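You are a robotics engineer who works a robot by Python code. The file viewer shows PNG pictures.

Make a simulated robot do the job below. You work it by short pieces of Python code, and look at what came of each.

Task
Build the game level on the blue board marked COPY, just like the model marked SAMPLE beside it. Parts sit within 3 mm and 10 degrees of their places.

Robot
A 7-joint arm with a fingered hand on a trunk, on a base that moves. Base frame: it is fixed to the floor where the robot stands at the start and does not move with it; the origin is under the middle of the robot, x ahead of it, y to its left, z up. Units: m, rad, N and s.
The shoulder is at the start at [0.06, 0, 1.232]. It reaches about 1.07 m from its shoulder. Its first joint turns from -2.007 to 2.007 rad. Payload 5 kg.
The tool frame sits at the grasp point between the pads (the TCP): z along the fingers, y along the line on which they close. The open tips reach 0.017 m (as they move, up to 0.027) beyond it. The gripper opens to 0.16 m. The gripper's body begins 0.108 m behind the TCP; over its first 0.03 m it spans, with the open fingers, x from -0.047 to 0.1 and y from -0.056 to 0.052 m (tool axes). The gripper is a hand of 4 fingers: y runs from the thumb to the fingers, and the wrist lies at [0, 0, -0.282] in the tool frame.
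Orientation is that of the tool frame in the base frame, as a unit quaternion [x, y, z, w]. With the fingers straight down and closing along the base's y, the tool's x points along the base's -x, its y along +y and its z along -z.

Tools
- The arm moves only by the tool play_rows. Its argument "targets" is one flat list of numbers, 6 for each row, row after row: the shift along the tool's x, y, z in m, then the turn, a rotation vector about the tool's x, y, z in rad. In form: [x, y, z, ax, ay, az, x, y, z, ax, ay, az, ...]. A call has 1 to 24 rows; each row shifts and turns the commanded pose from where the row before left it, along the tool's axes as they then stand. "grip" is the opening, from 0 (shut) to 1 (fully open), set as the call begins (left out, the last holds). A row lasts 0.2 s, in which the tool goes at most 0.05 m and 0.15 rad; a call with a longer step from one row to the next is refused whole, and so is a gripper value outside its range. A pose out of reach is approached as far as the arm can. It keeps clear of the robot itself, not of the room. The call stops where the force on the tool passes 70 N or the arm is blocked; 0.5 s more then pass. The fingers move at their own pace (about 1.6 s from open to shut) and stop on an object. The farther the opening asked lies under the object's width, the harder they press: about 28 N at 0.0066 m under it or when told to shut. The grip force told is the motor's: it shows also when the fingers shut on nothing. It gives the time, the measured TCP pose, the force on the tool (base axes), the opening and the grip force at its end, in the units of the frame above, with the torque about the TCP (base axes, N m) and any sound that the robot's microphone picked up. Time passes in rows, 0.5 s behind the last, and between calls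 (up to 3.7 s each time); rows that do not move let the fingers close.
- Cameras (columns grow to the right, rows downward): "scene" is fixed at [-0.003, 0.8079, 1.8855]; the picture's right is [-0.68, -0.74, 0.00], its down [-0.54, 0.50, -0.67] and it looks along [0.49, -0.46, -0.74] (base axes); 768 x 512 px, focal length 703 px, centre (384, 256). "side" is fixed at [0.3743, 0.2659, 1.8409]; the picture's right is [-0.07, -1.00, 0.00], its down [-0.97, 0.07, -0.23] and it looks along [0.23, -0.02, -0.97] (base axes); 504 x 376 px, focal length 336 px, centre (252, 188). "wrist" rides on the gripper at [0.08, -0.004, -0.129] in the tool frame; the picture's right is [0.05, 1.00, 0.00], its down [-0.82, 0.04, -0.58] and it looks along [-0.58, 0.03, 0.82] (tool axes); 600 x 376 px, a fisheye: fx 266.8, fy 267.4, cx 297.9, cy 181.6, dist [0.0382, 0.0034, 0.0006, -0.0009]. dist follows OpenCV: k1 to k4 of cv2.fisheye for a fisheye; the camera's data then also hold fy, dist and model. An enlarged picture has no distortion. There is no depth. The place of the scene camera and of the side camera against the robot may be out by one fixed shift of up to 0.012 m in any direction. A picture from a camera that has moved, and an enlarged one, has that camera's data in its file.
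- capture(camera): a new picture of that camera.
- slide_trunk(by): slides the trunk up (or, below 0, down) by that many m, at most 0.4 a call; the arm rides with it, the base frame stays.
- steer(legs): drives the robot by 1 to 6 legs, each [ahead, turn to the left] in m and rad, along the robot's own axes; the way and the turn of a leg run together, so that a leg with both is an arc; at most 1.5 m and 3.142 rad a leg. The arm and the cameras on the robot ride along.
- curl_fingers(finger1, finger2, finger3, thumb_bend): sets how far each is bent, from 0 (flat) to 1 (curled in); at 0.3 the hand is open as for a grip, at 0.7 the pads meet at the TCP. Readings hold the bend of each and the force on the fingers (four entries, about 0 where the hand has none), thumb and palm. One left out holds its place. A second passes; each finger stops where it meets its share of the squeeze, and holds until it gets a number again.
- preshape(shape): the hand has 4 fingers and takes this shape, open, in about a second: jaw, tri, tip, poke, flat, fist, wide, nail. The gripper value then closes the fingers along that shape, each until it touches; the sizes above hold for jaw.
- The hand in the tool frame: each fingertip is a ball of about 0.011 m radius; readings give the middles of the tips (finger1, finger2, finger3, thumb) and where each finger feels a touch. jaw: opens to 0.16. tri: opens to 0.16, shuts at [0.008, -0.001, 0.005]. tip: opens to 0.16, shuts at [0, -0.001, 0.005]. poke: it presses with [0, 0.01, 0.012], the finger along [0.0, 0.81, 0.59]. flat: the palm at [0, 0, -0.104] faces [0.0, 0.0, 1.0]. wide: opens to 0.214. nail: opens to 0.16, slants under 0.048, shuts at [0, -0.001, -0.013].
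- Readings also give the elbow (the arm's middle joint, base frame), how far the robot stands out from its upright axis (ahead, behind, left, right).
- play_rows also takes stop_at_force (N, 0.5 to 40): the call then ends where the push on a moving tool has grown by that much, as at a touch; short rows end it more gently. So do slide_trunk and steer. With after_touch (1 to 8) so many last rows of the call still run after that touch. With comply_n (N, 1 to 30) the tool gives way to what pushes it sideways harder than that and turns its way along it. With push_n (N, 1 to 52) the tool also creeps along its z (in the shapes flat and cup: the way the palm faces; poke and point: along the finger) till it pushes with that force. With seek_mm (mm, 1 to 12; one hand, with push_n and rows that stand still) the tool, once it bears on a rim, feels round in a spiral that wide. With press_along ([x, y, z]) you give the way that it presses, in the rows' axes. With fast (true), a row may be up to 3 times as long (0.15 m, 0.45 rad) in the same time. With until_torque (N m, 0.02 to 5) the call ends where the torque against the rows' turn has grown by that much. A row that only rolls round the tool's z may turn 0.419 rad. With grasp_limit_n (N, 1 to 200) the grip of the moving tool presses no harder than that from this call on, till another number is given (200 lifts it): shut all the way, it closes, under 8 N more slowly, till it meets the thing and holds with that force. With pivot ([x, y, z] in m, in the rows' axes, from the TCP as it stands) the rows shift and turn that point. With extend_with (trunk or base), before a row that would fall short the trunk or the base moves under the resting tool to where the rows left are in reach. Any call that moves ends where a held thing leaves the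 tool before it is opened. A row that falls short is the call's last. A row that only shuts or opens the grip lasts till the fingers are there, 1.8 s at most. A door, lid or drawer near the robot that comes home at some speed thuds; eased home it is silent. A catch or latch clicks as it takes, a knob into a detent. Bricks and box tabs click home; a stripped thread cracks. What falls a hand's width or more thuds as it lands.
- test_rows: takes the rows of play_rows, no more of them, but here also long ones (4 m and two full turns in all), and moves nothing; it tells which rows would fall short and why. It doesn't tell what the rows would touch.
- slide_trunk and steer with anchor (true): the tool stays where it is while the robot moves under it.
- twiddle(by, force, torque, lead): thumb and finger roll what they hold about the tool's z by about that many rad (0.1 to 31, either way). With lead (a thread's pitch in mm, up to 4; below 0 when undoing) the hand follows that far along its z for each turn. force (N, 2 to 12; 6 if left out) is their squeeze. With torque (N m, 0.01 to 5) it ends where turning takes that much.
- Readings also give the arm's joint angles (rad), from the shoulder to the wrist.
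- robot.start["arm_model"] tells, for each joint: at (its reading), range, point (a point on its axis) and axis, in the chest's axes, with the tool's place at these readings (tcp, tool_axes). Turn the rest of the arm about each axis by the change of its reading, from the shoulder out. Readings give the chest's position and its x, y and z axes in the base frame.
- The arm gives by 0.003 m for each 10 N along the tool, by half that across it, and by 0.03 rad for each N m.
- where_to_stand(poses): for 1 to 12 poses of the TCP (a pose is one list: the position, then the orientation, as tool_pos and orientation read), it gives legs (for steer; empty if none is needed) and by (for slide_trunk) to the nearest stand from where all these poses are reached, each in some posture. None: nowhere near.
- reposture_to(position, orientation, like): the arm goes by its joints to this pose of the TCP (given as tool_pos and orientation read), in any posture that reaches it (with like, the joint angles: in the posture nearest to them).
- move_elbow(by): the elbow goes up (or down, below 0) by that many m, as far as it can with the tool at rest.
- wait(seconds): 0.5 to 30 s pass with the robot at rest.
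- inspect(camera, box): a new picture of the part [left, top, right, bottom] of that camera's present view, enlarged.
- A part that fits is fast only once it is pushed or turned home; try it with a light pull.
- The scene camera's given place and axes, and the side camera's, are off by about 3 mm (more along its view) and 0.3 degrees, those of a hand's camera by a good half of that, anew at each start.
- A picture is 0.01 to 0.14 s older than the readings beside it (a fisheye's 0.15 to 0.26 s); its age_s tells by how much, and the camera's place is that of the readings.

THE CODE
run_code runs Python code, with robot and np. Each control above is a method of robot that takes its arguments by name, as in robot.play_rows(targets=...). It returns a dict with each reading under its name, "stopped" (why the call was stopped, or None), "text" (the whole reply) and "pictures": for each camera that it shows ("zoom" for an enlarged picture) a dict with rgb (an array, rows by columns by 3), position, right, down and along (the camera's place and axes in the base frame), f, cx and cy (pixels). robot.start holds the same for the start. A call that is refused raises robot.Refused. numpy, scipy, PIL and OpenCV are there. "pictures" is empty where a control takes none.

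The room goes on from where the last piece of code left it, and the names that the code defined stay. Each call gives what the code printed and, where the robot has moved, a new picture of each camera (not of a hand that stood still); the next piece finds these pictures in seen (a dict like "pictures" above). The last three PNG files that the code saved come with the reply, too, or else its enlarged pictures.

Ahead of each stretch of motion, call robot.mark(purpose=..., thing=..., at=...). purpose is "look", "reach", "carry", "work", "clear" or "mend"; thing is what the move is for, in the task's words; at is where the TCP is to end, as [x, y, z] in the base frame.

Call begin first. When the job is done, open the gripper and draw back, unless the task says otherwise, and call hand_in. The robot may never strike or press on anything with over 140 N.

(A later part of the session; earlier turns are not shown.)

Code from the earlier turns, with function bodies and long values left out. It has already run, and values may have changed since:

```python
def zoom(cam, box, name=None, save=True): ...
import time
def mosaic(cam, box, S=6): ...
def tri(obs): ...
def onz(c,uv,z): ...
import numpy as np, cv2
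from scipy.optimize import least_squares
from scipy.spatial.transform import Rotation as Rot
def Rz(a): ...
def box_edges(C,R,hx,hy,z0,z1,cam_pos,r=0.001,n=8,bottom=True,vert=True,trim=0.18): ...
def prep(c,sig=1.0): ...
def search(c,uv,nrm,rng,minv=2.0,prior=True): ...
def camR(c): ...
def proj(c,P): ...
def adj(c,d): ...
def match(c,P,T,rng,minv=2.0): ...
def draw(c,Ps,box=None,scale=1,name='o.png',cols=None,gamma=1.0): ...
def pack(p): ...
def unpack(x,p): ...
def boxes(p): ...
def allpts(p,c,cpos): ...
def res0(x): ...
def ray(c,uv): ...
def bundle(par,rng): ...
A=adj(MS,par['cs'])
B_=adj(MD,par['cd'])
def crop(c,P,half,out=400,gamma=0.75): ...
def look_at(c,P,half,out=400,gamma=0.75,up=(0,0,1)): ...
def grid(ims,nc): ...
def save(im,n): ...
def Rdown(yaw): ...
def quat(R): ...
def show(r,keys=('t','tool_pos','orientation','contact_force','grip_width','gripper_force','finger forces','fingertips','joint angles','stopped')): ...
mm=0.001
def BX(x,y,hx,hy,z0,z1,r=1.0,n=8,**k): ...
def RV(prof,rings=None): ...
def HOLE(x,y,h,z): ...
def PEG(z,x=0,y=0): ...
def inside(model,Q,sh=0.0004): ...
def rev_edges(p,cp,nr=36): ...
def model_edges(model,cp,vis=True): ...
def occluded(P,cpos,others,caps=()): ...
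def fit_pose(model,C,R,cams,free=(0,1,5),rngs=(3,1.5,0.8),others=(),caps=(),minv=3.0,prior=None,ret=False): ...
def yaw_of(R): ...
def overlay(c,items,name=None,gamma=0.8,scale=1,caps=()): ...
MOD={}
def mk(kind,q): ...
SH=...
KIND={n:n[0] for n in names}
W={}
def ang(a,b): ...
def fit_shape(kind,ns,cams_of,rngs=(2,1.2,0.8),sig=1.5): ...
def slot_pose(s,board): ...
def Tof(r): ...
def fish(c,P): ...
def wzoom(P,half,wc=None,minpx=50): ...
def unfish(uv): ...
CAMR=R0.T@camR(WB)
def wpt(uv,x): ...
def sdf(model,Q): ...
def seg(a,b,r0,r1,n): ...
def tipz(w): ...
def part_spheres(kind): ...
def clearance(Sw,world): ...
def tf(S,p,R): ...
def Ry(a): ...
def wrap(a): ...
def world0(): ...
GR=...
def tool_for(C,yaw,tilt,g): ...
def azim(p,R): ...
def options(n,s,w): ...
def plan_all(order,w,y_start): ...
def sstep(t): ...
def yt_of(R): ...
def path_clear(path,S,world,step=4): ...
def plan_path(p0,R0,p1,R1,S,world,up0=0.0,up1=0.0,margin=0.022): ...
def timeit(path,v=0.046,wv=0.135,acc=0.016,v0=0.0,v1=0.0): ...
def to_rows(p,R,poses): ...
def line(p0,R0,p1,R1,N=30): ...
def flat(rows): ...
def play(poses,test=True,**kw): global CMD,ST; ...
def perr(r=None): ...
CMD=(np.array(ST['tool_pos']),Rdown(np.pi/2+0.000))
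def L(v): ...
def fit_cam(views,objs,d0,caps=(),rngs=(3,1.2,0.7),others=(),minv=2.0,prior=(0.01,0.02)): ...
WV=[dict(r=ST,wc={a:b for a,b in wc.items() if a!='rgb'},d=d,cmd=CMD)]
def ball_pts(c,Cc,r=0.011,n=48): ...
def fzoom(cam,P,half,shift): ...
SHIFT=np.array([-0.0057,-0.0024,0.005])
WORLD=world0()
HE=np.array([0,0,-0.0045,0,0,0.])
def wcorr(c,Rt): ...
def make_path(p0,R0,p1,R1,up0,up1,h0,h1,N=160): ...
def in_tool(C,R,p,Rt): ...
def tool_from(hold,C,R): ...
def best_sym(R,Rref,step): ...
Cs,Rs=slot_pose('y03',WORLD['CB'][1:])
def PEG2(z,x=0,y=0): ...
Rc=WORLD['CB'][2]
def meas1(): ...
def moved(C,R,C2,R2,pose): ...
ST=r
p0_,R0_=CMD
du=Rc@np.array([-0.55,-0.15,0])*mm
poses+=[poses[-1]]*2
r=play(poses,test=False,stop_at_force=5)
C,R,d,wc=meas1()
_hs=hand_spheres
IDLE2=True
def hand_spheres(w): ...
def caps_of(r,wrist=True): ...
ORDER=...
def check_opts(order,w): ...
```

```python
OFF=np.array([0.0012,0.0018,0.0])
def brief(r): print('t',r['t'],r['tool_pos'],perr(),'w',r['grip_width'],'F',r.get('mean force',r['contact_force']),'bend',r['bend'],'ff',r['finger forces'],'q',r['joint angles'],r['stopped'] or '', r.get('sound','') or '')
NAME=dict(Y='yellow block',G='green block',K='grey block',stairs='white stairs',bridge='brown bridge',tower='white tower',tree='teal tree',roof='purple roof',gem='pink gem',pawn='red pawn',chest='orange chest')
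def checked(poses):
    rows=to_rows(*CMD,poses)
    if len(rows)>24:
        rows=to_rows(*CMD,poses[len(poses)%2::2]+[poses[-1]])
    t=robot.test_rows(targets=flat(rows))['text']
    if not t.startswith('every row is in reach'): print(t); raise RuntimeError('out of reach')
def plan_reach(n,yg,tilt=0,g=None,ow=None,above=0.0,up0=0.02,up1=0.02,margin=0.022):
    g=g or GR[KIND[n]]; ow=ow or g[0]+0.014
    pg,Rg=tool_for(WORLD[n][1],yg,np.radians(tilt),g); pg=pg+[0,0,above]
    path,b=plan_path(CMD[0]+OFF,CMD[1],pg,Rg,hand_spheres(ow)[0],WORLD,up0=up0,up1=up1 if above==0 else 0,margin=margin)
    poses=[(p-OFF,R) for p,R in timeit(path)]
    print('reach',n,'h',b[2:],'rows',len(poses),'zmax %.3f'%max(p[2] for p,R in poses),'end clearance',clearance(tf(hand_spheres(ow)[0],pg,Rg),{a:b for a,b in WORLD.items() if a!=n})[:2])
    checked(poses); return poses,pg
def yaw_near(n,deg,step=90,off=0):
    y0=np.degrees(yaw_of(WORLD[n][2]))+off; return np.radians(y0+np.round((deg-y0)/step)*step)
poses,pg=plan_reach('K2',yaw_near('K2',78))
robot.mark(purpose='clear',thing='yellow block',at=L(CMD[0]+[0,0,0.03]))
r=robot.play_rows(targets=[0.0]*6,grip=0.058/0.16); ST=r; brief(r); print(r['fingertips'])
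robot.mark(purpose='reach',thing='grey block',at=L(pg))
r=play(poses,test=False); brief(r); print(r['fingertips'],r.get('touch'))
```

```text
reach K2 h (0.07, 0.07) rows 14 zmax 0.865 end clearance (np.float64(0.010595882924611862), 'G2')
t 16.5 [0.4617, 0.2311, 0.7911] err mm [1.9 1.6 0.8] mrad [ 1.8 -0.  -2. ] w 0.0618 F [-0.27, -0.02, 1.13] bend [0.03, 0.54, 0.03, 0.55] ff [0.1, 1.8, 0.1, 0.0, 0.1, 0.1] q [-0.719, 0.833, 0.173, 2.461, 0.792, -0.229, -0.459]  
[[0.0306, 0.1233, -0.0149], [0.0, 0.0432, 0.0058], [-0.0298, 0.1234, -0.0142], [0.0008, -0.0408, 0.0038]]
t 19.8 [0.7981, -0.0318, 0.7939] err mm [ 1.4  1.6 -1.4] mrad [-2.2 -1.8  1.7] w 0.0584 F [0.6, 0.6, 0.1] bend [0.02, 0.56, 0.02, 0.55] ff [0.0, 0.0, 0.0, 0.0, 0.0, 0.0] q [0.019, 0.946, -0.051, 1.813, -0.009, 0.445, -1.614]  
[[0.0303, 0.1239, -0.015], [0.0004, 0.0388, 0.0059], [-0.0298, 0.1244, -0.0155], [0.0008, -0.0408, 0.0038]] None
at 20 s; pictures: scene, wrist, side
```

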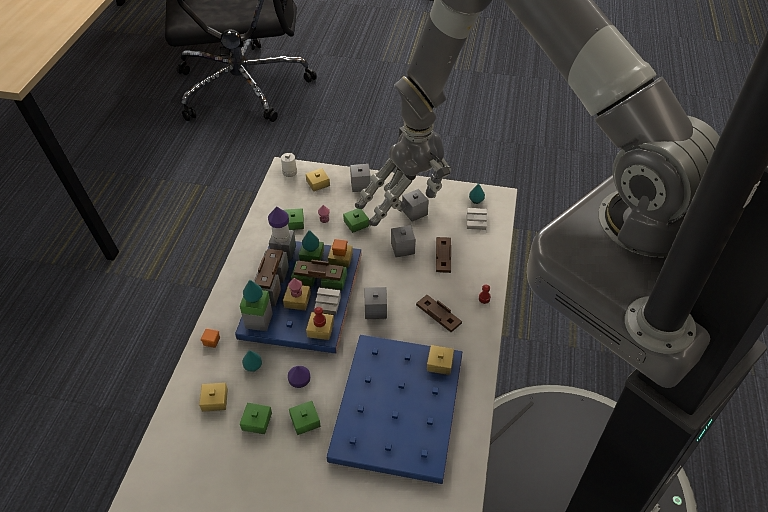

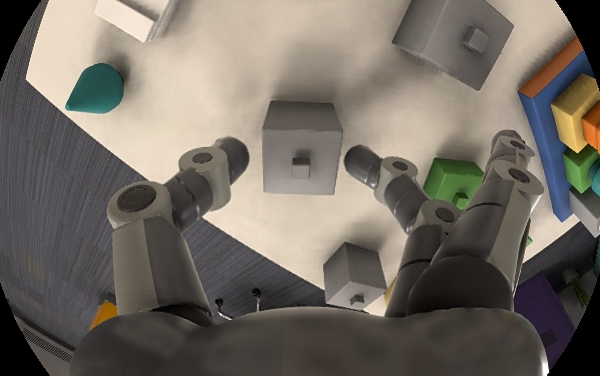

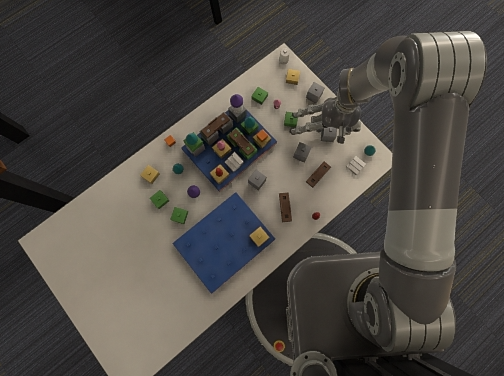

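```python
r=robot.curl_fingers(finger1=0.0,finger2=0.75,finger3=0.0,thumb_bend=0.75); ST=r; brief(r); print(r['fingertips'],r.get('touch'),r['gripper_force'])
TILES=[[150,0,280,130],[280,0,410,130],[410,0,540,130],[130,110,260,240],[340,110,470,240],[235,190,365,320],[235,90,365,220]]
def wviews(tiles=TILES):
    p,Rt=Tof(ST); return [wcorr(zoom('wrist',b),Rt) for b in tiles]
def near_objs(p,excl=(),rad=0.26):
    return {n:o for n,o in WORLD.items() if n not in excl and n not in('trunk',) and (np.linalg.norm((o[1]-p)[:2])<rad or n=='CB')}
def locate(excl=(),held=None,vs=None,noref=()):
    p,Rt=Tof(ST); vs=vs or wviews(); ob=near_objs(p,excl)
    oth=([held] if held else [])+[o for n,o in ob.items() if n in noref]
    d,info=fit_cam(vs,[o for n,o in ob.items() if n not in noref],np.zeros(6),caps_of(ST),rngs=(4,2,1,0.7),others=oth,minv=1.5,prior=(0.004,0.006))
    return vs,d,info
t0=time.time(); vs,d,info=locate(['K2'],WORLD['K2']); print(d*1000,info,time.time()-t0)
wc={a:b for a,b in robot.capture(camera='wrist')['pictures']['wrist'].items() if a!='rgb'}
WV.append(dict(r=ST,wc=wc,d=d,cmd=CMD,he=HE.copy(),shift=SHIFT.copy()))
C,R,info=fit_pose(MOD['K'],*WORLD['K2'][1:],[adj(vs[-1],d)],free=range(6),caps=[(a+d[:3],b) for a,b in caps_of(ST)],rngs=(4,2,1.2,0.7),minv=1.5)
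print((C-WORLD['K2'][1])*1000,Rot.from_matrix(R@WORLD['K2'][2].T).as_rotvec()*1000,info)
ob=list(near_objs(Tof(ST)[0],['K2']).values())+[(MOD['K'],C,R)]
save(grid([overlay(adj(c,d),ob,gamma=0.7,scale=0.6) for c in vs],4),'o1.png')
```

```text
t 21.1 [0.7979, -0.0333, 0.7951] err mm [ 1.2  0.1 -0.2] mrad [-2.4 -3.8 -0.3] w 0.1465 F [-0.06, -0.05, 0.25] bend [0.0, 0.59, 0.0, 0.62] ff [0.1, 4.5, 0.0, 0.0, 4.8, 0.0] q [0.019, 0.944, -0.051, 1.815, -0.009, 0.443, -1.613]  
[[0.0296, 0.1255, -0.0157], [0.0002, 0.0319, 0.0067], [-0.0299, 0.1258, -0.0154], [-0.0004, -0.0312, 0.0055]] [None, [-0.0005, 0.023, 0.0066], None, [-0.0001, -0.0199, 0.005]] 5.2
[-0.0283 -0.1964  2.8415 -5.5647 -4.6009  0.6484] {'n': 242, 'inl': 195, 'med': 0.101, 'sd': array([0.11, 0.1 , 0.09, 0.47, 0.54, 0.27])} 7.113839149475098
[-0.3167 -0.6562 -0.0579] [-1.0815  0.74    4.9084] {'n': [78], 'med': 0.047, 'inl': 75}
at 21 s; pictures: scene, wrist, side, o1.png
```

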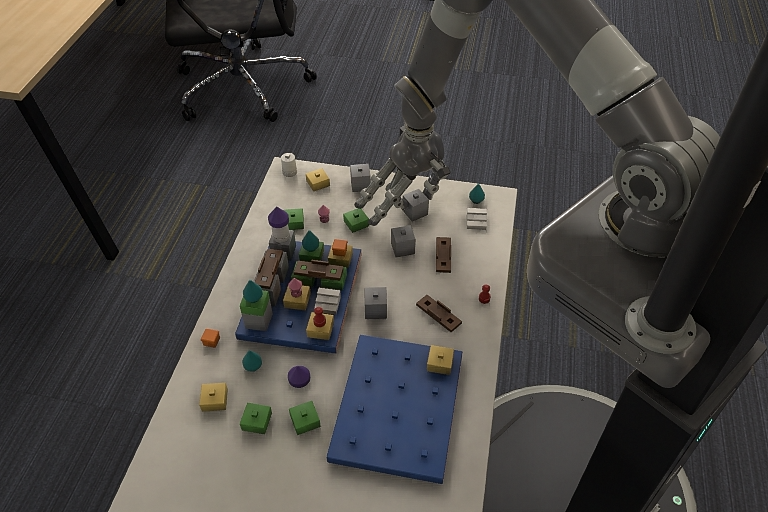

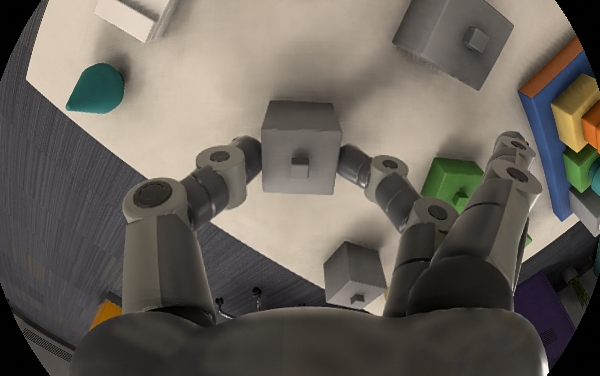

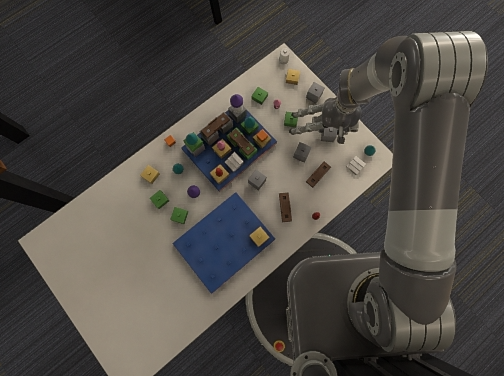

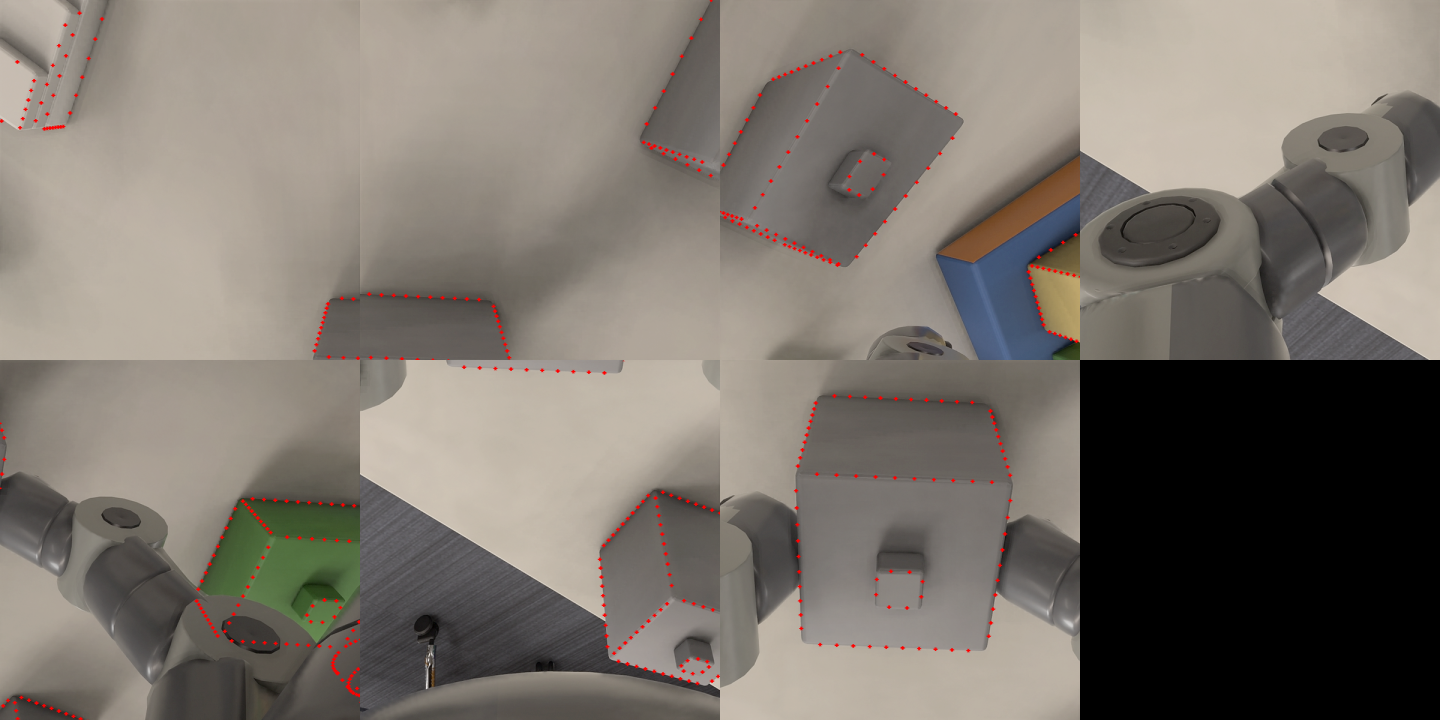

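```python
IDLE2=False
def width(r): return r['fingertips'][1][1]-r['fingertips'][3][1]-0.024
def caps_of(r,wrist=True):
    S=_hs(max(width(r),0))[0]; S=np.vstack([S[:28],S[52:-5] if wrist else S[52:]])
    for i in (0,2): S=np.vstack([S,seg(r['fingertips'][i],(0.03-0.03*i,0.04,-0.11),0.015,0.021,14)])
    return [(s[:3],s[3]+0.002) for s in tf(S,*Tof(r))]
# camera pose (in WORLD) against the commanded pose
CAL=[]
for i,v in enumerate(WV):
    c=v['wc']
    if 'he' in v: c=adj(adj(c,np.r_[Tof(v['r'])[1]@v['he'][:3],0,0,0]),v['d'])
    else: c=adj(c,v['d']); c['position']=c['position']+SHIFT
    CAL.append(dict(cmd=v['cmd'],meas=Tof(v['r']),cp=c['position'],cR=camR(c),wc=v['wc']))
CP=np.array([0.0807,-0.004,-0.1287-0.0045]); CR=CAMR.copy()
def implied(cp,cR):
    R=cR@CR.T; return cp-R@CP,R
def cal_report(last=99):
    for c in CAL[-last:]:
        p,R=implied(c['cp'],c['cR']); print('yaw %4.0f'%np.degrees(yt_of(R)[0]),p.round(3),'vs cmd',((p-c['cmd'][0])*1000).round(1),(Rot.from_matrix(R@c['cmd'][1].T).as_rotvec()*1000).round(1),'vs meas',((p-c['meas'][0])*1000).round(1),(Rot.from_matrix(R@c['meas'][1].T).as_rotvec()*1000).round(1))
cal_report()
def note_cal(vs,d):
    c=adj(vs[-1],d); CAL.append(dict(cmd=CMD,meas=Tof(ST),cp=c['position'],cR=camR(c))); return implied(c['position'],camR(c))
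ca=adj(vs[-1],d); HOLD=in_tool(C,R,*implied(ca['position'],camR(ca))); HELD='K'; print(HOLD[0]); del WORLD['K2']
SYM=dict(stairs=2*np.pi,bridge=np.pi,gem=np.pi/4,tree=0,roof=0,pawn=0)
ROFF=np.zeros(3)
def plan_carry(s,yp,hover=0.012,up0=0.012,target=None,margin=0.022,up1=0.0):
    global TGT
    Cs,Rs=target or slot_pose(s,WORLD['CB'][1:]); Rs=best_sym(Rs,Rdown(np.radians(yp))@Rot.from_rotvec(yt_of(CMD[1])[1]).as_matrix()@HOLD[1],SYM.get(HELD,np.pi/2)); TGT=(Cs,Rs)
    pt,Rtt=tool_from(HOLD,Cs+[0,0,hover],Rs); Rtt=Rot.from_rotvec(-ROFF).as_matrix()@Rtt
    S=np.vstack([hand_spheres(max(width(ST),0)+0.002)[0],tf(part_spheres(HELD),*HOLD)])
    path,b=plan_path(CMD[0]+OFF,CMD[1],pt,Rtt,S,WORLD,up0=up0,up1=up1,margin=margin)
    poses=[(p-OFF,R) for p,R in timeit(path,acc=0.013)]
    pe,Re=tool_from(HOLD,Cs,Rs)
    print('carry',s,'yaw %.1f'%np.degrees(yt_of(Rtt)[0]),'h',b[2:],'rows',len(poses),'zmax %.3f'%max(p[2] for p,R in poses),'seat clearance',clearance(tf(hand_spheres(max(width(ST),0)+0.014)[0],pe,Re),WORLD))
    checked(poses); return poses,pe
def measure(pic=True,scene=True,free=range(6),noref=(),prior=None):
    "pose of the held part against its place"
    global HOLD,CUR,VS,DD
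    p,Rt=Tof(ST); Cb,Rb=p+Rt@HOLD[0],Rt@HOLD[1]; Rc=WORLD['CB'][2]; Cs,Rs=TGT; m=MOD[HELD]
    vs,d,info=locate(held=(m,Cb,Rb),noref=noref); VS,DD=vs,d; print('cam',(d*1000).round(1),info)
    pi,Ri=note_cal(vs,d); Cb,Rb=pi+Ri@HOLD[0],Ri@HOLD[1]
    caps=[(a+d[:3],b) for a,b in caps_of(ST)]; ob=list(near_objs(p).values())
    C,R,info=fit_pose(m,Cb,Rb,[adj(c,d) for c in ([vs[-1]] if HELD!='bridge' else vs)],free=free,caps=caps,others=ob,rngs=(2.5,1.2,0.7),minv=1.5,prior=prior)
    H=in_tool(C,R,pi,Ri); print('slip',((H[0]-HOLD[0])*1000).round(1),(Rot.from_matrix(H[1]@HOLD[1].T).as_rotvec()*1000).round(0),'hold',(H[0]*1000).round(1)); HOLD=H
    print('WRIST uvz',((C-Cs)@Rc*1000).round(2),'rot',(Rot.from_matrix(R@Rs.T).as_rotvec()@Rc*1000).round(1),info)
    ims=[overlay(adj(vs[-1],d),ob+[(m,C,R)],gamma=0.7,scale=0.8)]
    if scene:
        zs=fzoom('scene',C+[0,0,0.01],0.06,SHIFT); cs=caps_of(ST,False)
        ds,i1=fit_cam([zs],ob,DS,cs,rngs=(1.0,0.7),others=[(m,C,R)],minv=1.5,prior=(0.0003,0.0001))
        try:
            C3,R3,info=fit_pose(m,C,R,[adj(zs,ds)],free=(0,1),rngs=(1.5,1.0,0.7),minv=1.5,caps=cs[:28]+cs[45:],others=ob,prior=np.array([.002]*3+[1]*3)); print('SCENE uvz',((C3-Cs)@Rc*1000).round(2),info,(ds[:3]*1000).round(1))
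        except Exception as e: print('scene fit failed',e)
        ims.append(overlay(look_at(adj(zs,ds),C+[0,0,0.015],0.055,480,1.0),ob+[(m,C,R)],gamma=0.7))
    save(np.hstack(ims) if pic else np.zeros((8,8,3),np.uint8),'o1.png')
    CUR=(C,R); return C,R
DS=np.array([0.0,0,0,0,0,0])
poses,pe=plan_carry('k23',126)
robot.mark(purpose='carry',thing='grey block',at=L(pe))
r=play(poses+[poses[-1]]*3,test=False); brief(r)
measure(); cal_report(1)
```

```text
yaw   32 [ 0.561 -0.004  0.835] vs cmd [-0.2  1.6  1.3] [-12.5   4.5   1.7] vs meas [-1.4  0.9  1.4] [-6.2  3.3 -0.2]
yaw   32 [ 0.563 -0.007  0.77 ] vs cmd [-0.2  1.   1.9] [-10.2   1.5   4.1] vs meas [-1.  -0.8  0.8] [-7.7 -2.2  2.2]
yaw   36 [0.46  0.236 0.813] vs cmd [-0.2  2.4  0.7] [ 0.3 -0.8  4.7] vs meas [-1.2  0.5  1.8] [-5.1 -2.6 -0.3]
yaw   36 [0.461 0.231 0.802] vs cmd [0.3 2.  1. ] [-1.2 -0.  -0.1] vs meas [-1.1 -0.2  1.1] [-2.1 -2.7  1.9]
yaw   78 [ 0.798 -0.034  0.796] vs cmd [ 1.1 -0.4  1. ] [-9.8 -7.3  0.6] vs meas [-0.1 -0.4  1.3] [-7.4 -3.5  0.9]
[0.001  0.0018 0.0454]
carry k23 yaw 125.7 h (0.14, 0.07) rows 15 zmax 0.897 seat clearance (np.float64(0.02691922522051649), 'CB', np.int64(0))
t 24.8 [0.5644, 0.304, 0.8297] err mm [ 2.   1.6 -0.5] mrad [-1.5  3.  -6.2] w 0.1465 F [0.13, -0.2, -0.73] bend [0.0, 0.59, 0.0, 0.62] ff [0.0, 4.4, 0.0, 0.0, 4.3, 0.0] q [-0.796, 0.756, 0.026, 2.171, -0.173, 0.244, -1.326]  
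cam [-1.4 -1.8  1.6  1.7 -4.   1.8] {'n': 847, 'inl': 615, 'med': 0.189, 'sd': array([0.1 , 0.09, 0.06, 0.38, 0.33, 0.21])}
slip [-0.4  0.4  0.1] [-10.  -8.   1.] hold [ 0.6  2.2 45.5]
WRIST uvz [-0.66 -0.54 12.65] rot [ 8.4 10.5 -4.7] {'n': [73], 'med': 0.031, 'inl': 68}
SCENE uvz [-0.66 -0.55 12.65] {'n': [1], 'med': 0.0, 'inl': 7} [-0.  -0.   0.1]
yaw  125 [0.563 0.304 0.831] vs cmd [0.3 1.4 0.8] [ 0.7 -0.4 -4.2] vs meas [-1.8 -0.2  1.3] [ 2.2 -3.4  1.9]
at 25 s; pictures: scene, wrist, side, o1.png
```

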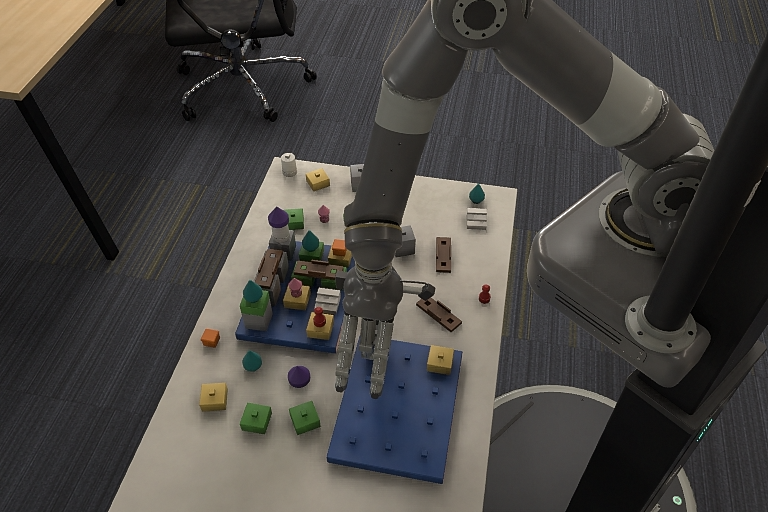

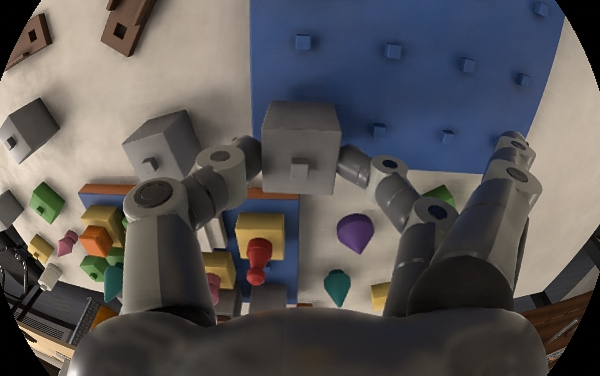

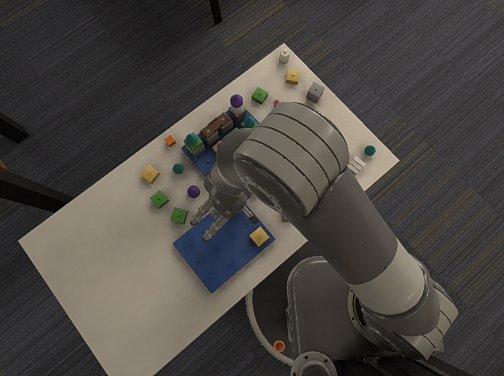

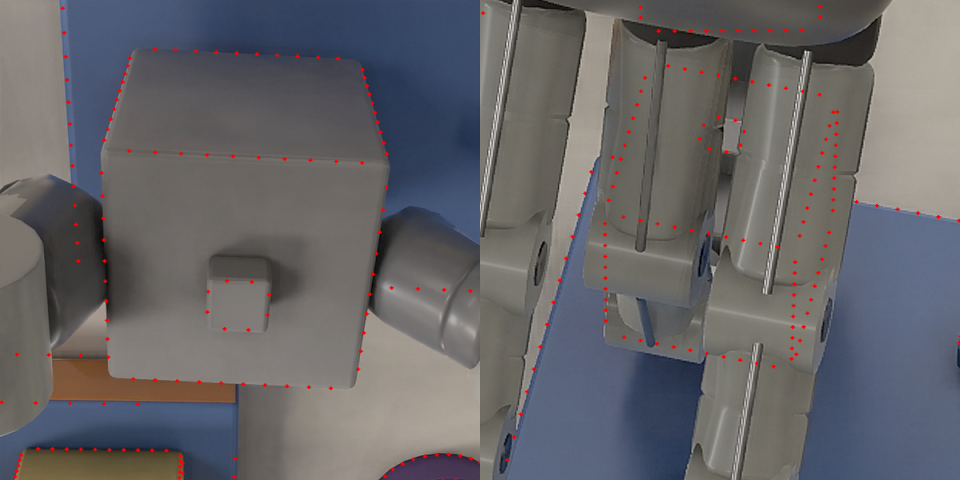

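```python
def locate(excl=(),held=None,vs=None,noref=(),board=None):
    p,Rt=Tof(ST); vs=vs or wviews(); ob=near_objs(p,excl)
    if board is None: board=np.linalg.norm((p-WORLD['CB'][1])[:2])<0.14
    if board: noref=list(noref)+[n for n in ob if not(n=='CB' or n.endswith('_'))]
    oth=([held] if held else [])+[o for n,o in ob.items() if n in noref]
    d,info=fit_cam(vs,[o for n,o in ob.items() if n not in noref],np.zeros(6),caps_of(ST),rngs=(4,2,1,0.7),others=oth,minv=1.5,prior=(0.004,0.004))
    return vs,d,info
CAL.pop(); measure(scene=False); cal_report(1)
ob=[WORLD['CB'],WORLD['y03_'],(MOD['K'],*CUR)]
save(grid([overlay(adj(c,DD),ob,gamma=0.6,scale=0.8) for c in VS[:6]],3),'o1.png')
```

```text
cam [-1.6 -1.1  1.4 -0.  -3.7  1.8] {'n': 212, 'inl': 146, 'med': 0.129, 'sd': array([0.26, 0.21, 0.13, 1.  , 1.13, 0.54])}
slip [-0. -0. -0.] [ 0. -1.  1.] hold [ 0.6  2.2 45.5]
WRIST uvz [-1.13 -0.53 12.4 ] rot [ 7.9  9.2 -5.5] {'n': [73], 'med': 0.032, 'inl': 67}
yaw  125 [0.562 0.304 0.831] vs cmd [0.  1.9 0.5] [-1.  -0.  -4.2] vs meas [-2.   0.3  1. ] [ 0.4 -3.   1.9]
at 25 s; pictures: o1.png
```

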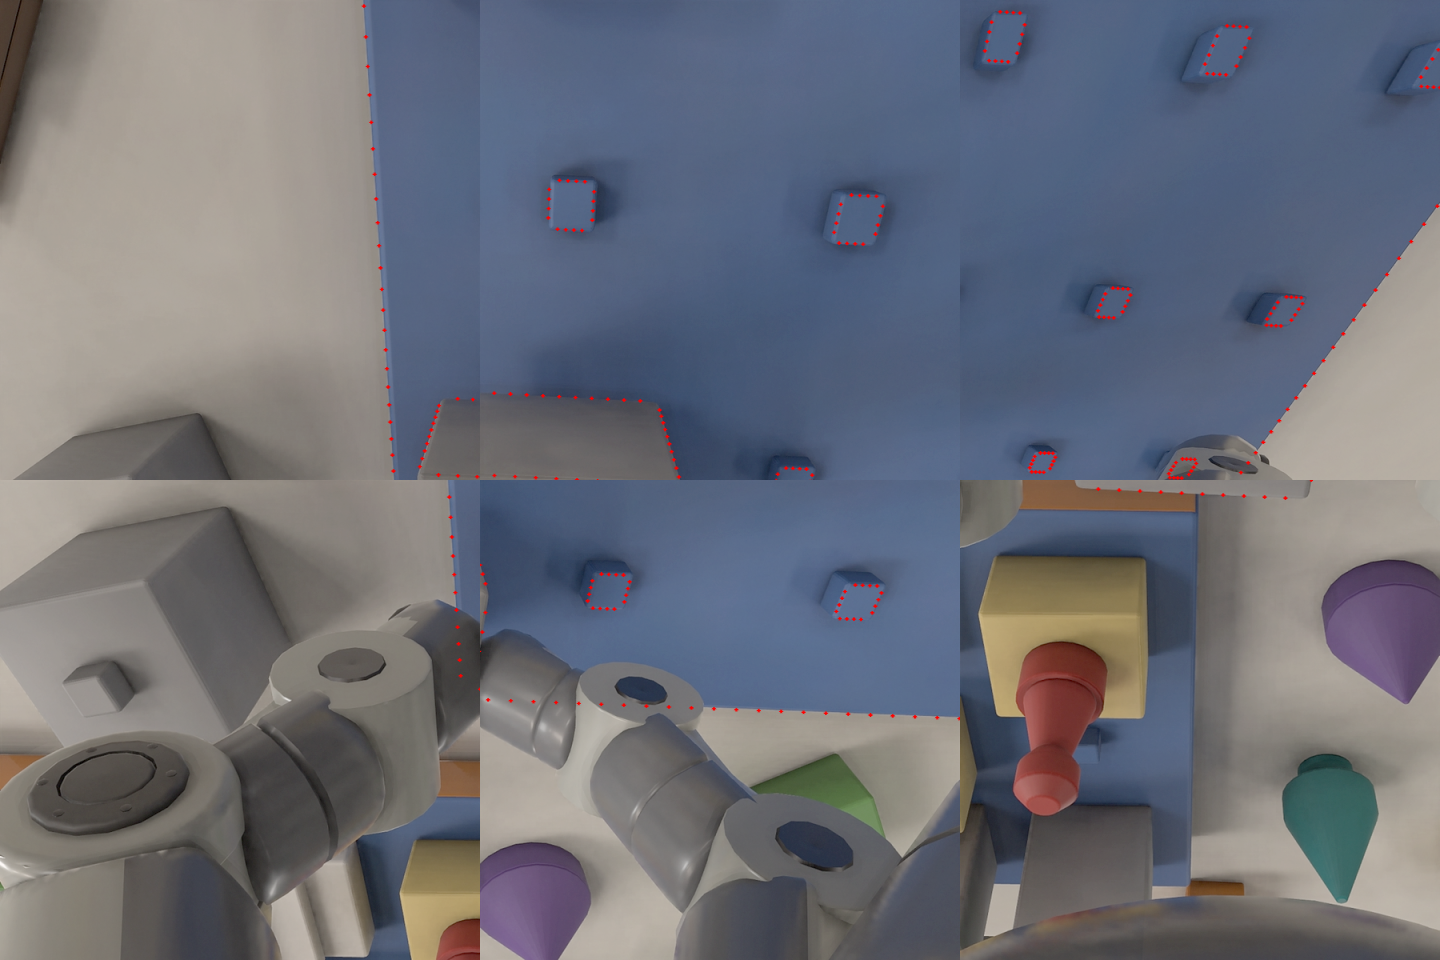

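```python
def insert(bias=(0,0),push=0.4,f=4,rot=True):
    C,R=CUR; Cs,Rs=TGT; Rc=WORLD['CB'][2]; h=(C-Cs)[2]*1000
    if not SYM.get(HELD,1): Rs=best_sym(Rs,R,0)
    hs=[x for x in (18,14,11,9,7.5,6,3.5,1.2) if x<h-1.0]+[-push]
    if h<9.5: hs=[h]+hs
    poses=[moved(C,R,Cs+Rc@np.array([bias[0],bias[1],z])*mm,Rs if rot else R,CMD) for z in hs]
    poses+=[poses[-1]]*2
    r=play(poses,test=False,stop_at_force=f); brief(r); return r
insert(); measure(scene=False); cal_report(1)
```

```text
t 26.8 [0.5652, 0.304, 0.8167] err mm [ 1.7  1.6 -0.8] mrad [-2.   2.1 -3. ] w 0.1466 F [-0.34, 0.22, -0.61] bend [0.0, 0.59, 0.0, 0.62] ff [0.0, 4.7, 0.1, 0.2, 4.5, 0.1] q [-0.81, 0.791, 0.014, 2.15, -0.18, 0.239, -1.318]  
cam [-1.7 -0.4  0.8  1.6 -2.6  2.8] {'n': 185, 'inl': 141, 'med': 0.123, 'sd': array([0.24, 0.17, 0.12, 0.88, 1.19, 0.53])}
slip [ 0.3  0.1 -0. ] [-4.  9.  0.] hold [ 1.   2.3 45.4]
WRIST uvz [-0.01  0.36  0.05] rot [-7.   3.9  1.7] {'n': [73], 'med': 0.036, 'inl': 68}
yaw  126 [0.564 0.305 0.818] vs cmd [0.6 2.2 0.9] [-0.5 -1.9 -2.1] vs meas [-1.1  0.6  1.7] [ 1.6 -4.   0.8]
at 27 s; pictures: scene, wrist, side, o1.png
```

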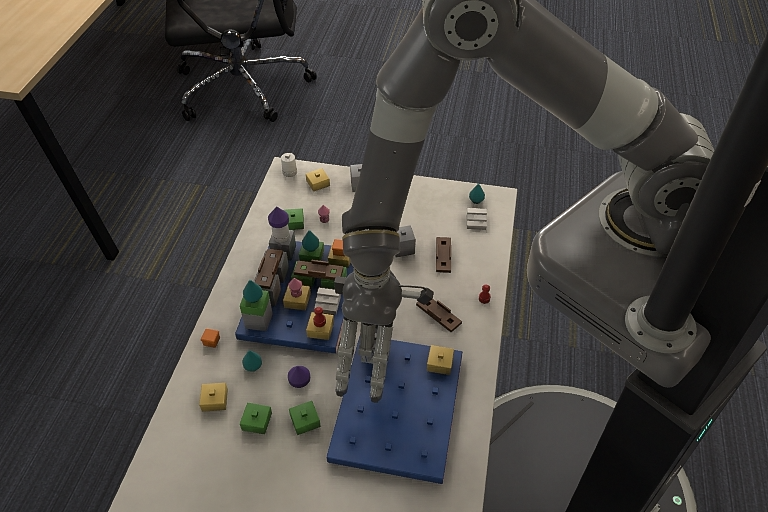

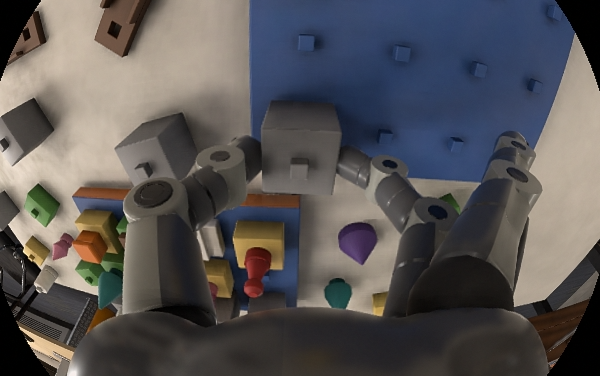

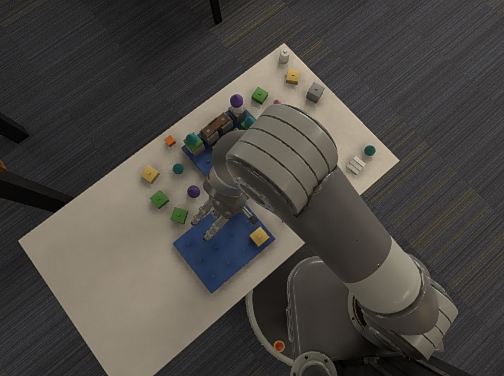

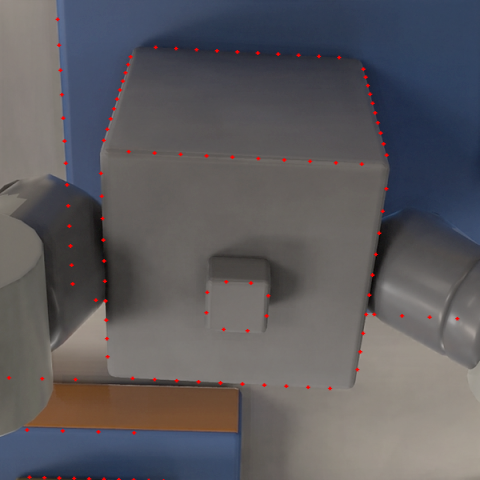

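```python
OFF=np.array([0.0003,0.0015,0.0009])
GR.update(stairs=(0.044,0.0150),bridge=(0.032,0.0147),Y=(0.044,0.0175),G=(0.044,0.0175))
def seat(s):
    C,R=CUR; WORLD[s+'_']=(MOD[HELD],np.r_[C[:2],TGT[0][2]],Rz(yaw_of(R)))
def release(w,wt=None):
    global ST
    robot.mark(purpose='clear',thing=NAME[HELD],at=L(CMD[0]+[0,0,0.03]))
    r=robot.curl_fingers(finger1=0.0,finger2=float(0.7-w/0.4),finger3=0.0,thumb_bend=float(0.7-(wt or w)/0.4)); ST=r; print('open',r['fingertips'][1],r['fingertips'][3],r['finger forces']); return r
def pinch():
    global ST
    r=robot.curl_fingers(finger1=0.0,finger2=0.75,finger3=0.0,thumb_bend=0.75); ST=r; brief(r); print(r['fingertips'][1],r['fingertips'][3],r.get('touch')); return r
def take(n,pic=True,free=range(6),prior=None):
    "pose of the pinched part in the hand"
    global HOLD,HELD,VS,DD,CUR
    HELD=KIND[n]; vs,d,info=locate([n],WORLD[n],board=False); VS,DD=vs,d; print('cam',(d*1000).round(1),info)
    pi,Ri=note_cal(vs,d); ob=list(near_objs(pi,[n]).values())
    C,R,info=fit_pose(MOD[HELD],*WORLD[n][1:],[adj(c,d) for c in ([vs[-1]] if HELD!='bridge' else vs)],free=free,caps=[(a+d[:3],b) for a,b in caps_of(ST)],others=ob,rngs=(4,2,1.2,0.7),minv=1.5,prior=prior)
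    HOLD=in_tool(C,R,pi,Ri); CUR=(C,R)
    print('moved',((C-WORLD[n][1])*1000).round(1),(Rot.from_matrix(R@WORLD[n][2].T).as_rotvec()*1000).round(0),info,'hold',(HOLD[0]*1000).round(1)); cal_report(1)
    im=overlay(adj(vs[-1],d),ob+[(MOD[HELD],C,R)],gamma=0.7,scale=0.7); save(im if pic else im[:8,:8],'o1.png')
    OLD[n]=WORLD.pop(n); return info
OLD={}
def go(n,yg,w=0.058,shift=None,**k):
    if shift is not None:
        keep=WORLD[n]; WORLD[n]=(keep[0],keep[1]+keep[2]@np.array(shift),keep[2])
    try: poses,pg=plan_reach(n,yg,ow=w,**k)
    finally:
        if shift is not None: WORLD[n]=keep
    return poses,pg
seat('k23')
poses,pg=go('stairs',yaw_near('stairs',43),shift=[0.002,0,0])
release(0.058)
robot.mark(purpose='reach',thing='white stairs',at=L(pg))
r=play(poses,test=False); brief(r); print(r.get('touch'))
pinch(); take('stairs')
```

```text
reach stairs h (0.1, 0.07) rows 16 zmax 0.885 end clearance (np.float64(0.03189881100131274), 'K3')
open [-0.0001, 0.0395, 0.0069] [0.0, -0.0428, 0.0037] [0.1, 0.0, 0.0, 0.1, 0.0, 0.0]
t 31.5 [0.6819, -0.1139, 0.7707] err mm [0.8 0.6 0.3] mrad [-2.6 -1.   2.2] w 0.158 F [0.3, -0.5, -0.1] bend [0.0, 0.55, 0.0, 0.55] ff [0.1, 0.0, 0.0, 0.0, 0.0, 0.0] q [0.225, 0.915, -0.049, 2.1, 0.23, 0.154, -1.316]  
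None
t 32.6 [0.6823, -0.1135, 0.7703] err mm [ 1.2  1.  -0.1] mrad [-2.6 -1.   2.2] w 0.1465 F [-0.11, -0.19, 0.14] bend [0.0, 0.59, 0.0, 0.62] ff [0.0, 5.3, 0.0, 0.0, 5.8, 0.1] q [0.223, 0.913, -0.049, 2.101, 0.23, 0.152, -1.316]  
[0.0007, 0.0324, 0.0063] [-0.0002, -0.0314, 0.0054] [None, [0.0001, 0.0241, 0.0059], None, [0.0, -0.02, 0.005]]
cam [-0.4  0.   1.6 -4.2 -2.6  0.2] {'n': 231, 'inl': 203, 'med': 0.107, 'sd': array([0.29, 0.22, 0.22, 1.03, 2.15, 0.59])}
moved [ 1.1  0.3 -0.9] [ -2. -11.   9.] {'n': [69], 'med': 0.083, 'inl': 63} hold [ 3.6  1.2 21.6]
yaw   44 [ 0.683 -0.114  0.772] vs cmd [1.5 0.1 1.4] [-10.1  -5.    5.4] vs meas [ 0.4 -0.9  1.5] [-7.5 -4.   3.3]
at 33 s; pictures: scene, wrist, side, o1.png
```

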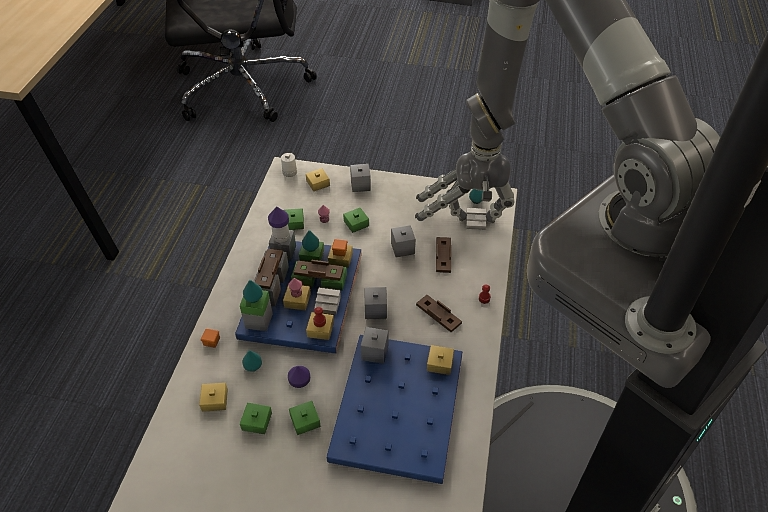

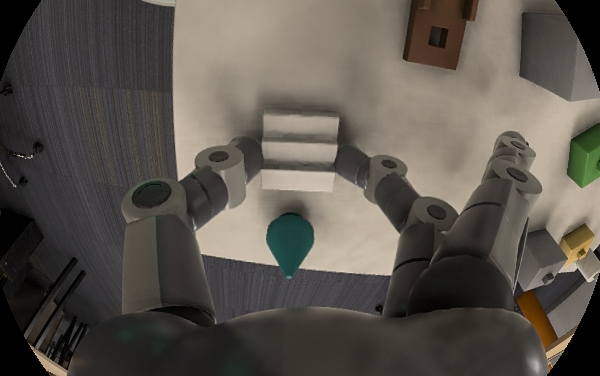

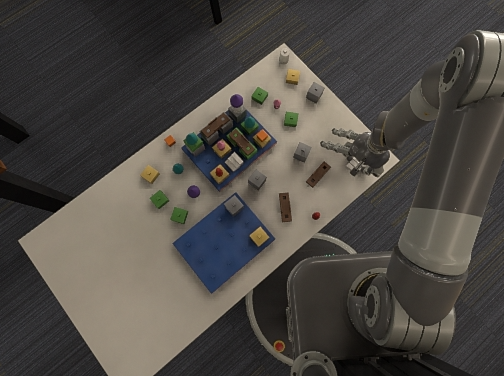

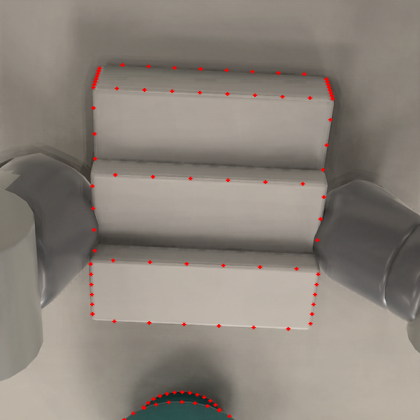

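```python
def fit_shape2(kind,items,rngs=(1.5,1.0,0.7),sig=0.7):
    "items: [C,R,cams,caps]; each has its own x,y,yaw"
    q0=np.array(SH[kind],float); q=q0.copy(); rnd=kind in('tree','roof','gem','pawn')
    for rng in rngs:
        M=[]
        for j,(C,R,cams,caps) in enumerate(items):
            for c in cams:
                cp=(c['position']-C)@R; m=mk(kind,q)
                P,T=model_edges(m,cp,vis=False); d=cp-P; d/=np.linalg.norm(d,axis=1)[:,None]
                vis=~inside(m,P[:,None]+d[:,None]*np.arange(0.001,0.07,0.001)[None,:,None]).any(1)&~occluded(P@R.T+C,c['position'],[],caps)
                ppm=c['f']/((C-c['position'])@camR(c)[:,2])*0.001
                qq,nn,ok,b=match(c,P@R.T+C,T@R.T,max(2,rng*ppm),2.0); ok&=vis
                J=[]
                for i in range(len(q)):
                    dq=q.copy(); dq[i]+=1e-4; P2,_=model_edges(mk(kind,dq),cp,vis=False)
                    J.append((P2-P)/1e-4 if P2.shape==P.shape else 0*P)
                M.append((j,c,P[ok],np.array(J)[:,ok],qq[ok],nn[ok],ppm))
        def res(x):
            r=[(q+x[:len(q)]-q0)/sig]
            for j,c,P,J,qq,nn,ppm in M:
                d=x[len(q)+3*j:][:3]; C,R=items[j][:2]
                Pw=(P+np.tensordot(x[:len(q)],J,1))@(Rz(0 if rnd else d[2]*0.02)@R).T+C+[d[0]*mm,d[1]*mm,0]
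                r.append(((proj(c,Pw)-qq)*nn).sum(1)/ppm/(0.1 if ppm>4 else 0.25))
            r.append(x[len(q):]/20)
            return np.concatenate(r)
        s=least_squares(res,np.zeros(len(q)+3*len(items)),loss='soft_l1')
        q=q+s.x[:len(q)]
        for j,it in enumerate(items):
            d=s.x[len(q)+3*j:][:3]; it[0]=it[0]+[d[0]*mm,d[1]*mm,0]; it[1]=Rz(0 if rnd else d[2]*0.02)@it[1]
    print(kind,q0.round(2),'->',q.round(2),np.median(abs(s.fun))); return q,items
def refine(n):
    global HOLD,CUR
    kd=KIND[n]; C,R=CUR; caps=[(a+DD[:3],b) for a,b in caps_of(ST)]; cams=[adj(c,DD) for c in ([VS[-1]] if kd!='bridge' else VS)]
    for c,c0 in zip(cams,[VS[-1]] if kd!='bridge' else VS): c['_im']=prep(c0)
    q,it=fit_shape2(kd,[[np.r_[C[:2],OLD[n][1][2]],Rz(yaw_of(R)),cams,caps],[*W[n],[A,B_],[]]])
    SH[kd]=list(q); MOD[kd]=mk(kd,q)
    C,R,info=fit_pose(MOD[kd],*it[0][:2],cams,free=range(6) if SYM.get(kd,1) and kd not in('gem',) else range(5),caps=caps,rngs=(1.2,0.7),minv=1.5)
    print('moved',((C-OLD[n][1])*1000).round(1),(Rot.from_matrix(R@OLD[n][2].T).as_rotvec()*1000).round(0),info)
    ca=adj(VS[-1],DD); HOLD=in_tool(C,R,*implied(ca['position'],camR(ca))); CUR=(C,R); print(HOLD[0])
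    overlay(ca,[(MOD[kd],C,R)],'o1.png',gamma=0.7,scale=1)
_mk=mk
def mk(kind,q):
    if kind=='stairs': return [BX(0,0,q[0],q[1],0,q[2],1.0,8),BX((q[0]+q[5])/2,0,(q[0]-q[5])/2,q[1],q[2]-2,q[3],1.0,6,bottom=False,vert=False),BX((q[0]+q[6])/2,0,(q[0]-q[6])/2,q[1],q[3]-2,q[4],1.0,6,bottom=False,vert=False)]
    return _mk(kind,q)
SH['stairs']=[22.1,22.1,12.3,17.8,23.8,-7.35,7.35]
refine('stairs')
```

```text
stairs [22.1  22.1  12.3  17.8  23.8  -7.35  7.35] -> [22.42 21.99 11.93 17.76 23.17 -8.36  7.76] 0.6450782653842372
moved [ 1.   0.3 -0.1] [-0. -3.  6.] {'n': [69], 'med': 0.049, 'inl': 68}
[0.0036 0.0011 0.0208]
at 33 s; pictures: o1.png
```

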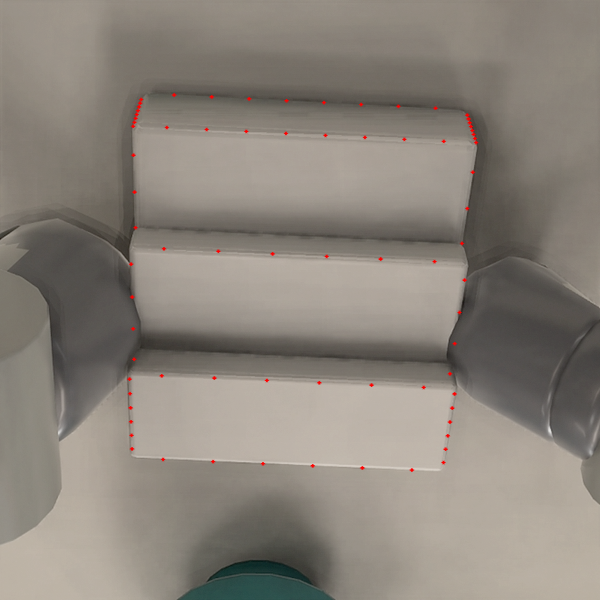

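```python
SH['stairs']=[22.05,22.05,12,17.8,23.8,-7.6,7.6]
_fs2=fit_shape2
SIG=dict(stairs=np.array([0.02,0.05,1,1,0.03,1,1]))
def fit_shape2(kind,items): return _fs2(kind,items,sig=SIG.get(kind,0.7))
refine('stairs')
poses,pe=plan_carry('s01',36)
robot.mark(purpose='carry',thing='white stairs',at=L(pe))
r=play(poses+[poses[-1]]*3,test=False); brief(r)
measure(); cal_report(1)
```

```text
stairs [22.05 22.05 12.   17.8  23.8  -7.6   7.6 ] -> [22.14 21.98 11.89 17.97 23.8  -8.2   7.59] 0.7624248071901041
moved [ 0.8  0.5 -0.1] [ 2. -2.  6.] {'n': [70], 'med': 0.053, 'inl': 69}
[0.0039 0.0011 0.0208]
carry s01 yaw 35.9 h (0.1, 0.1) rows 17 zmax 0.869 seat clearance (np.float64(0.0036096395558130635), 'CB', np.int64(0))
t 36.7 [0.3906, 0.3293, 0.8035] err mm [ 1.4  1.7 -1.3] mrad [ 4.9  0.8 -1.4] w 0.1455 F [-0.24, -0.07, -0.67] bend [0.0, 0.59, 0.0, 0.63] ff [0.0, 5.1, 0.0, 0.1, 5.1, 0.1] q [-1.325, 0.787, -0.084, 2.33, 1.012, 0.077, -0.41]  
cam [-2.7  0.4  1.8 -0.8 -5.7  1. ] {'n': 336, 'inl': 269, 'med': 0.101, 'sd': array([0.15, 0.11, 0.11, 0.48, 0.82, 0.29])}
slip [0.2 1.8 0.1] [-11.   2.  -1.] hold [ 4.1  3.  20.9]
WRIST uvz [-1.38  2.96 11.06] rot [12.6  0.9  1.5] {'n': [66], 'med': 0.042, 'inl': 65}
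SCENE uvz [-1.56  3.57 11.06] {'n': [88], 'med': 0.14, 'inl': 69} [ 0.2  0.  -0.1]
yaw   36 [0.39  0.331 0.805] vs cmd [0.4 3.2 0. ] [-0.3 -1.9  0.1] vs meas [-1.   1.5  1.3] [-5.2 -2.6  1.5]
at 37 s; pictures: scene, wrist, side, o1.png
```

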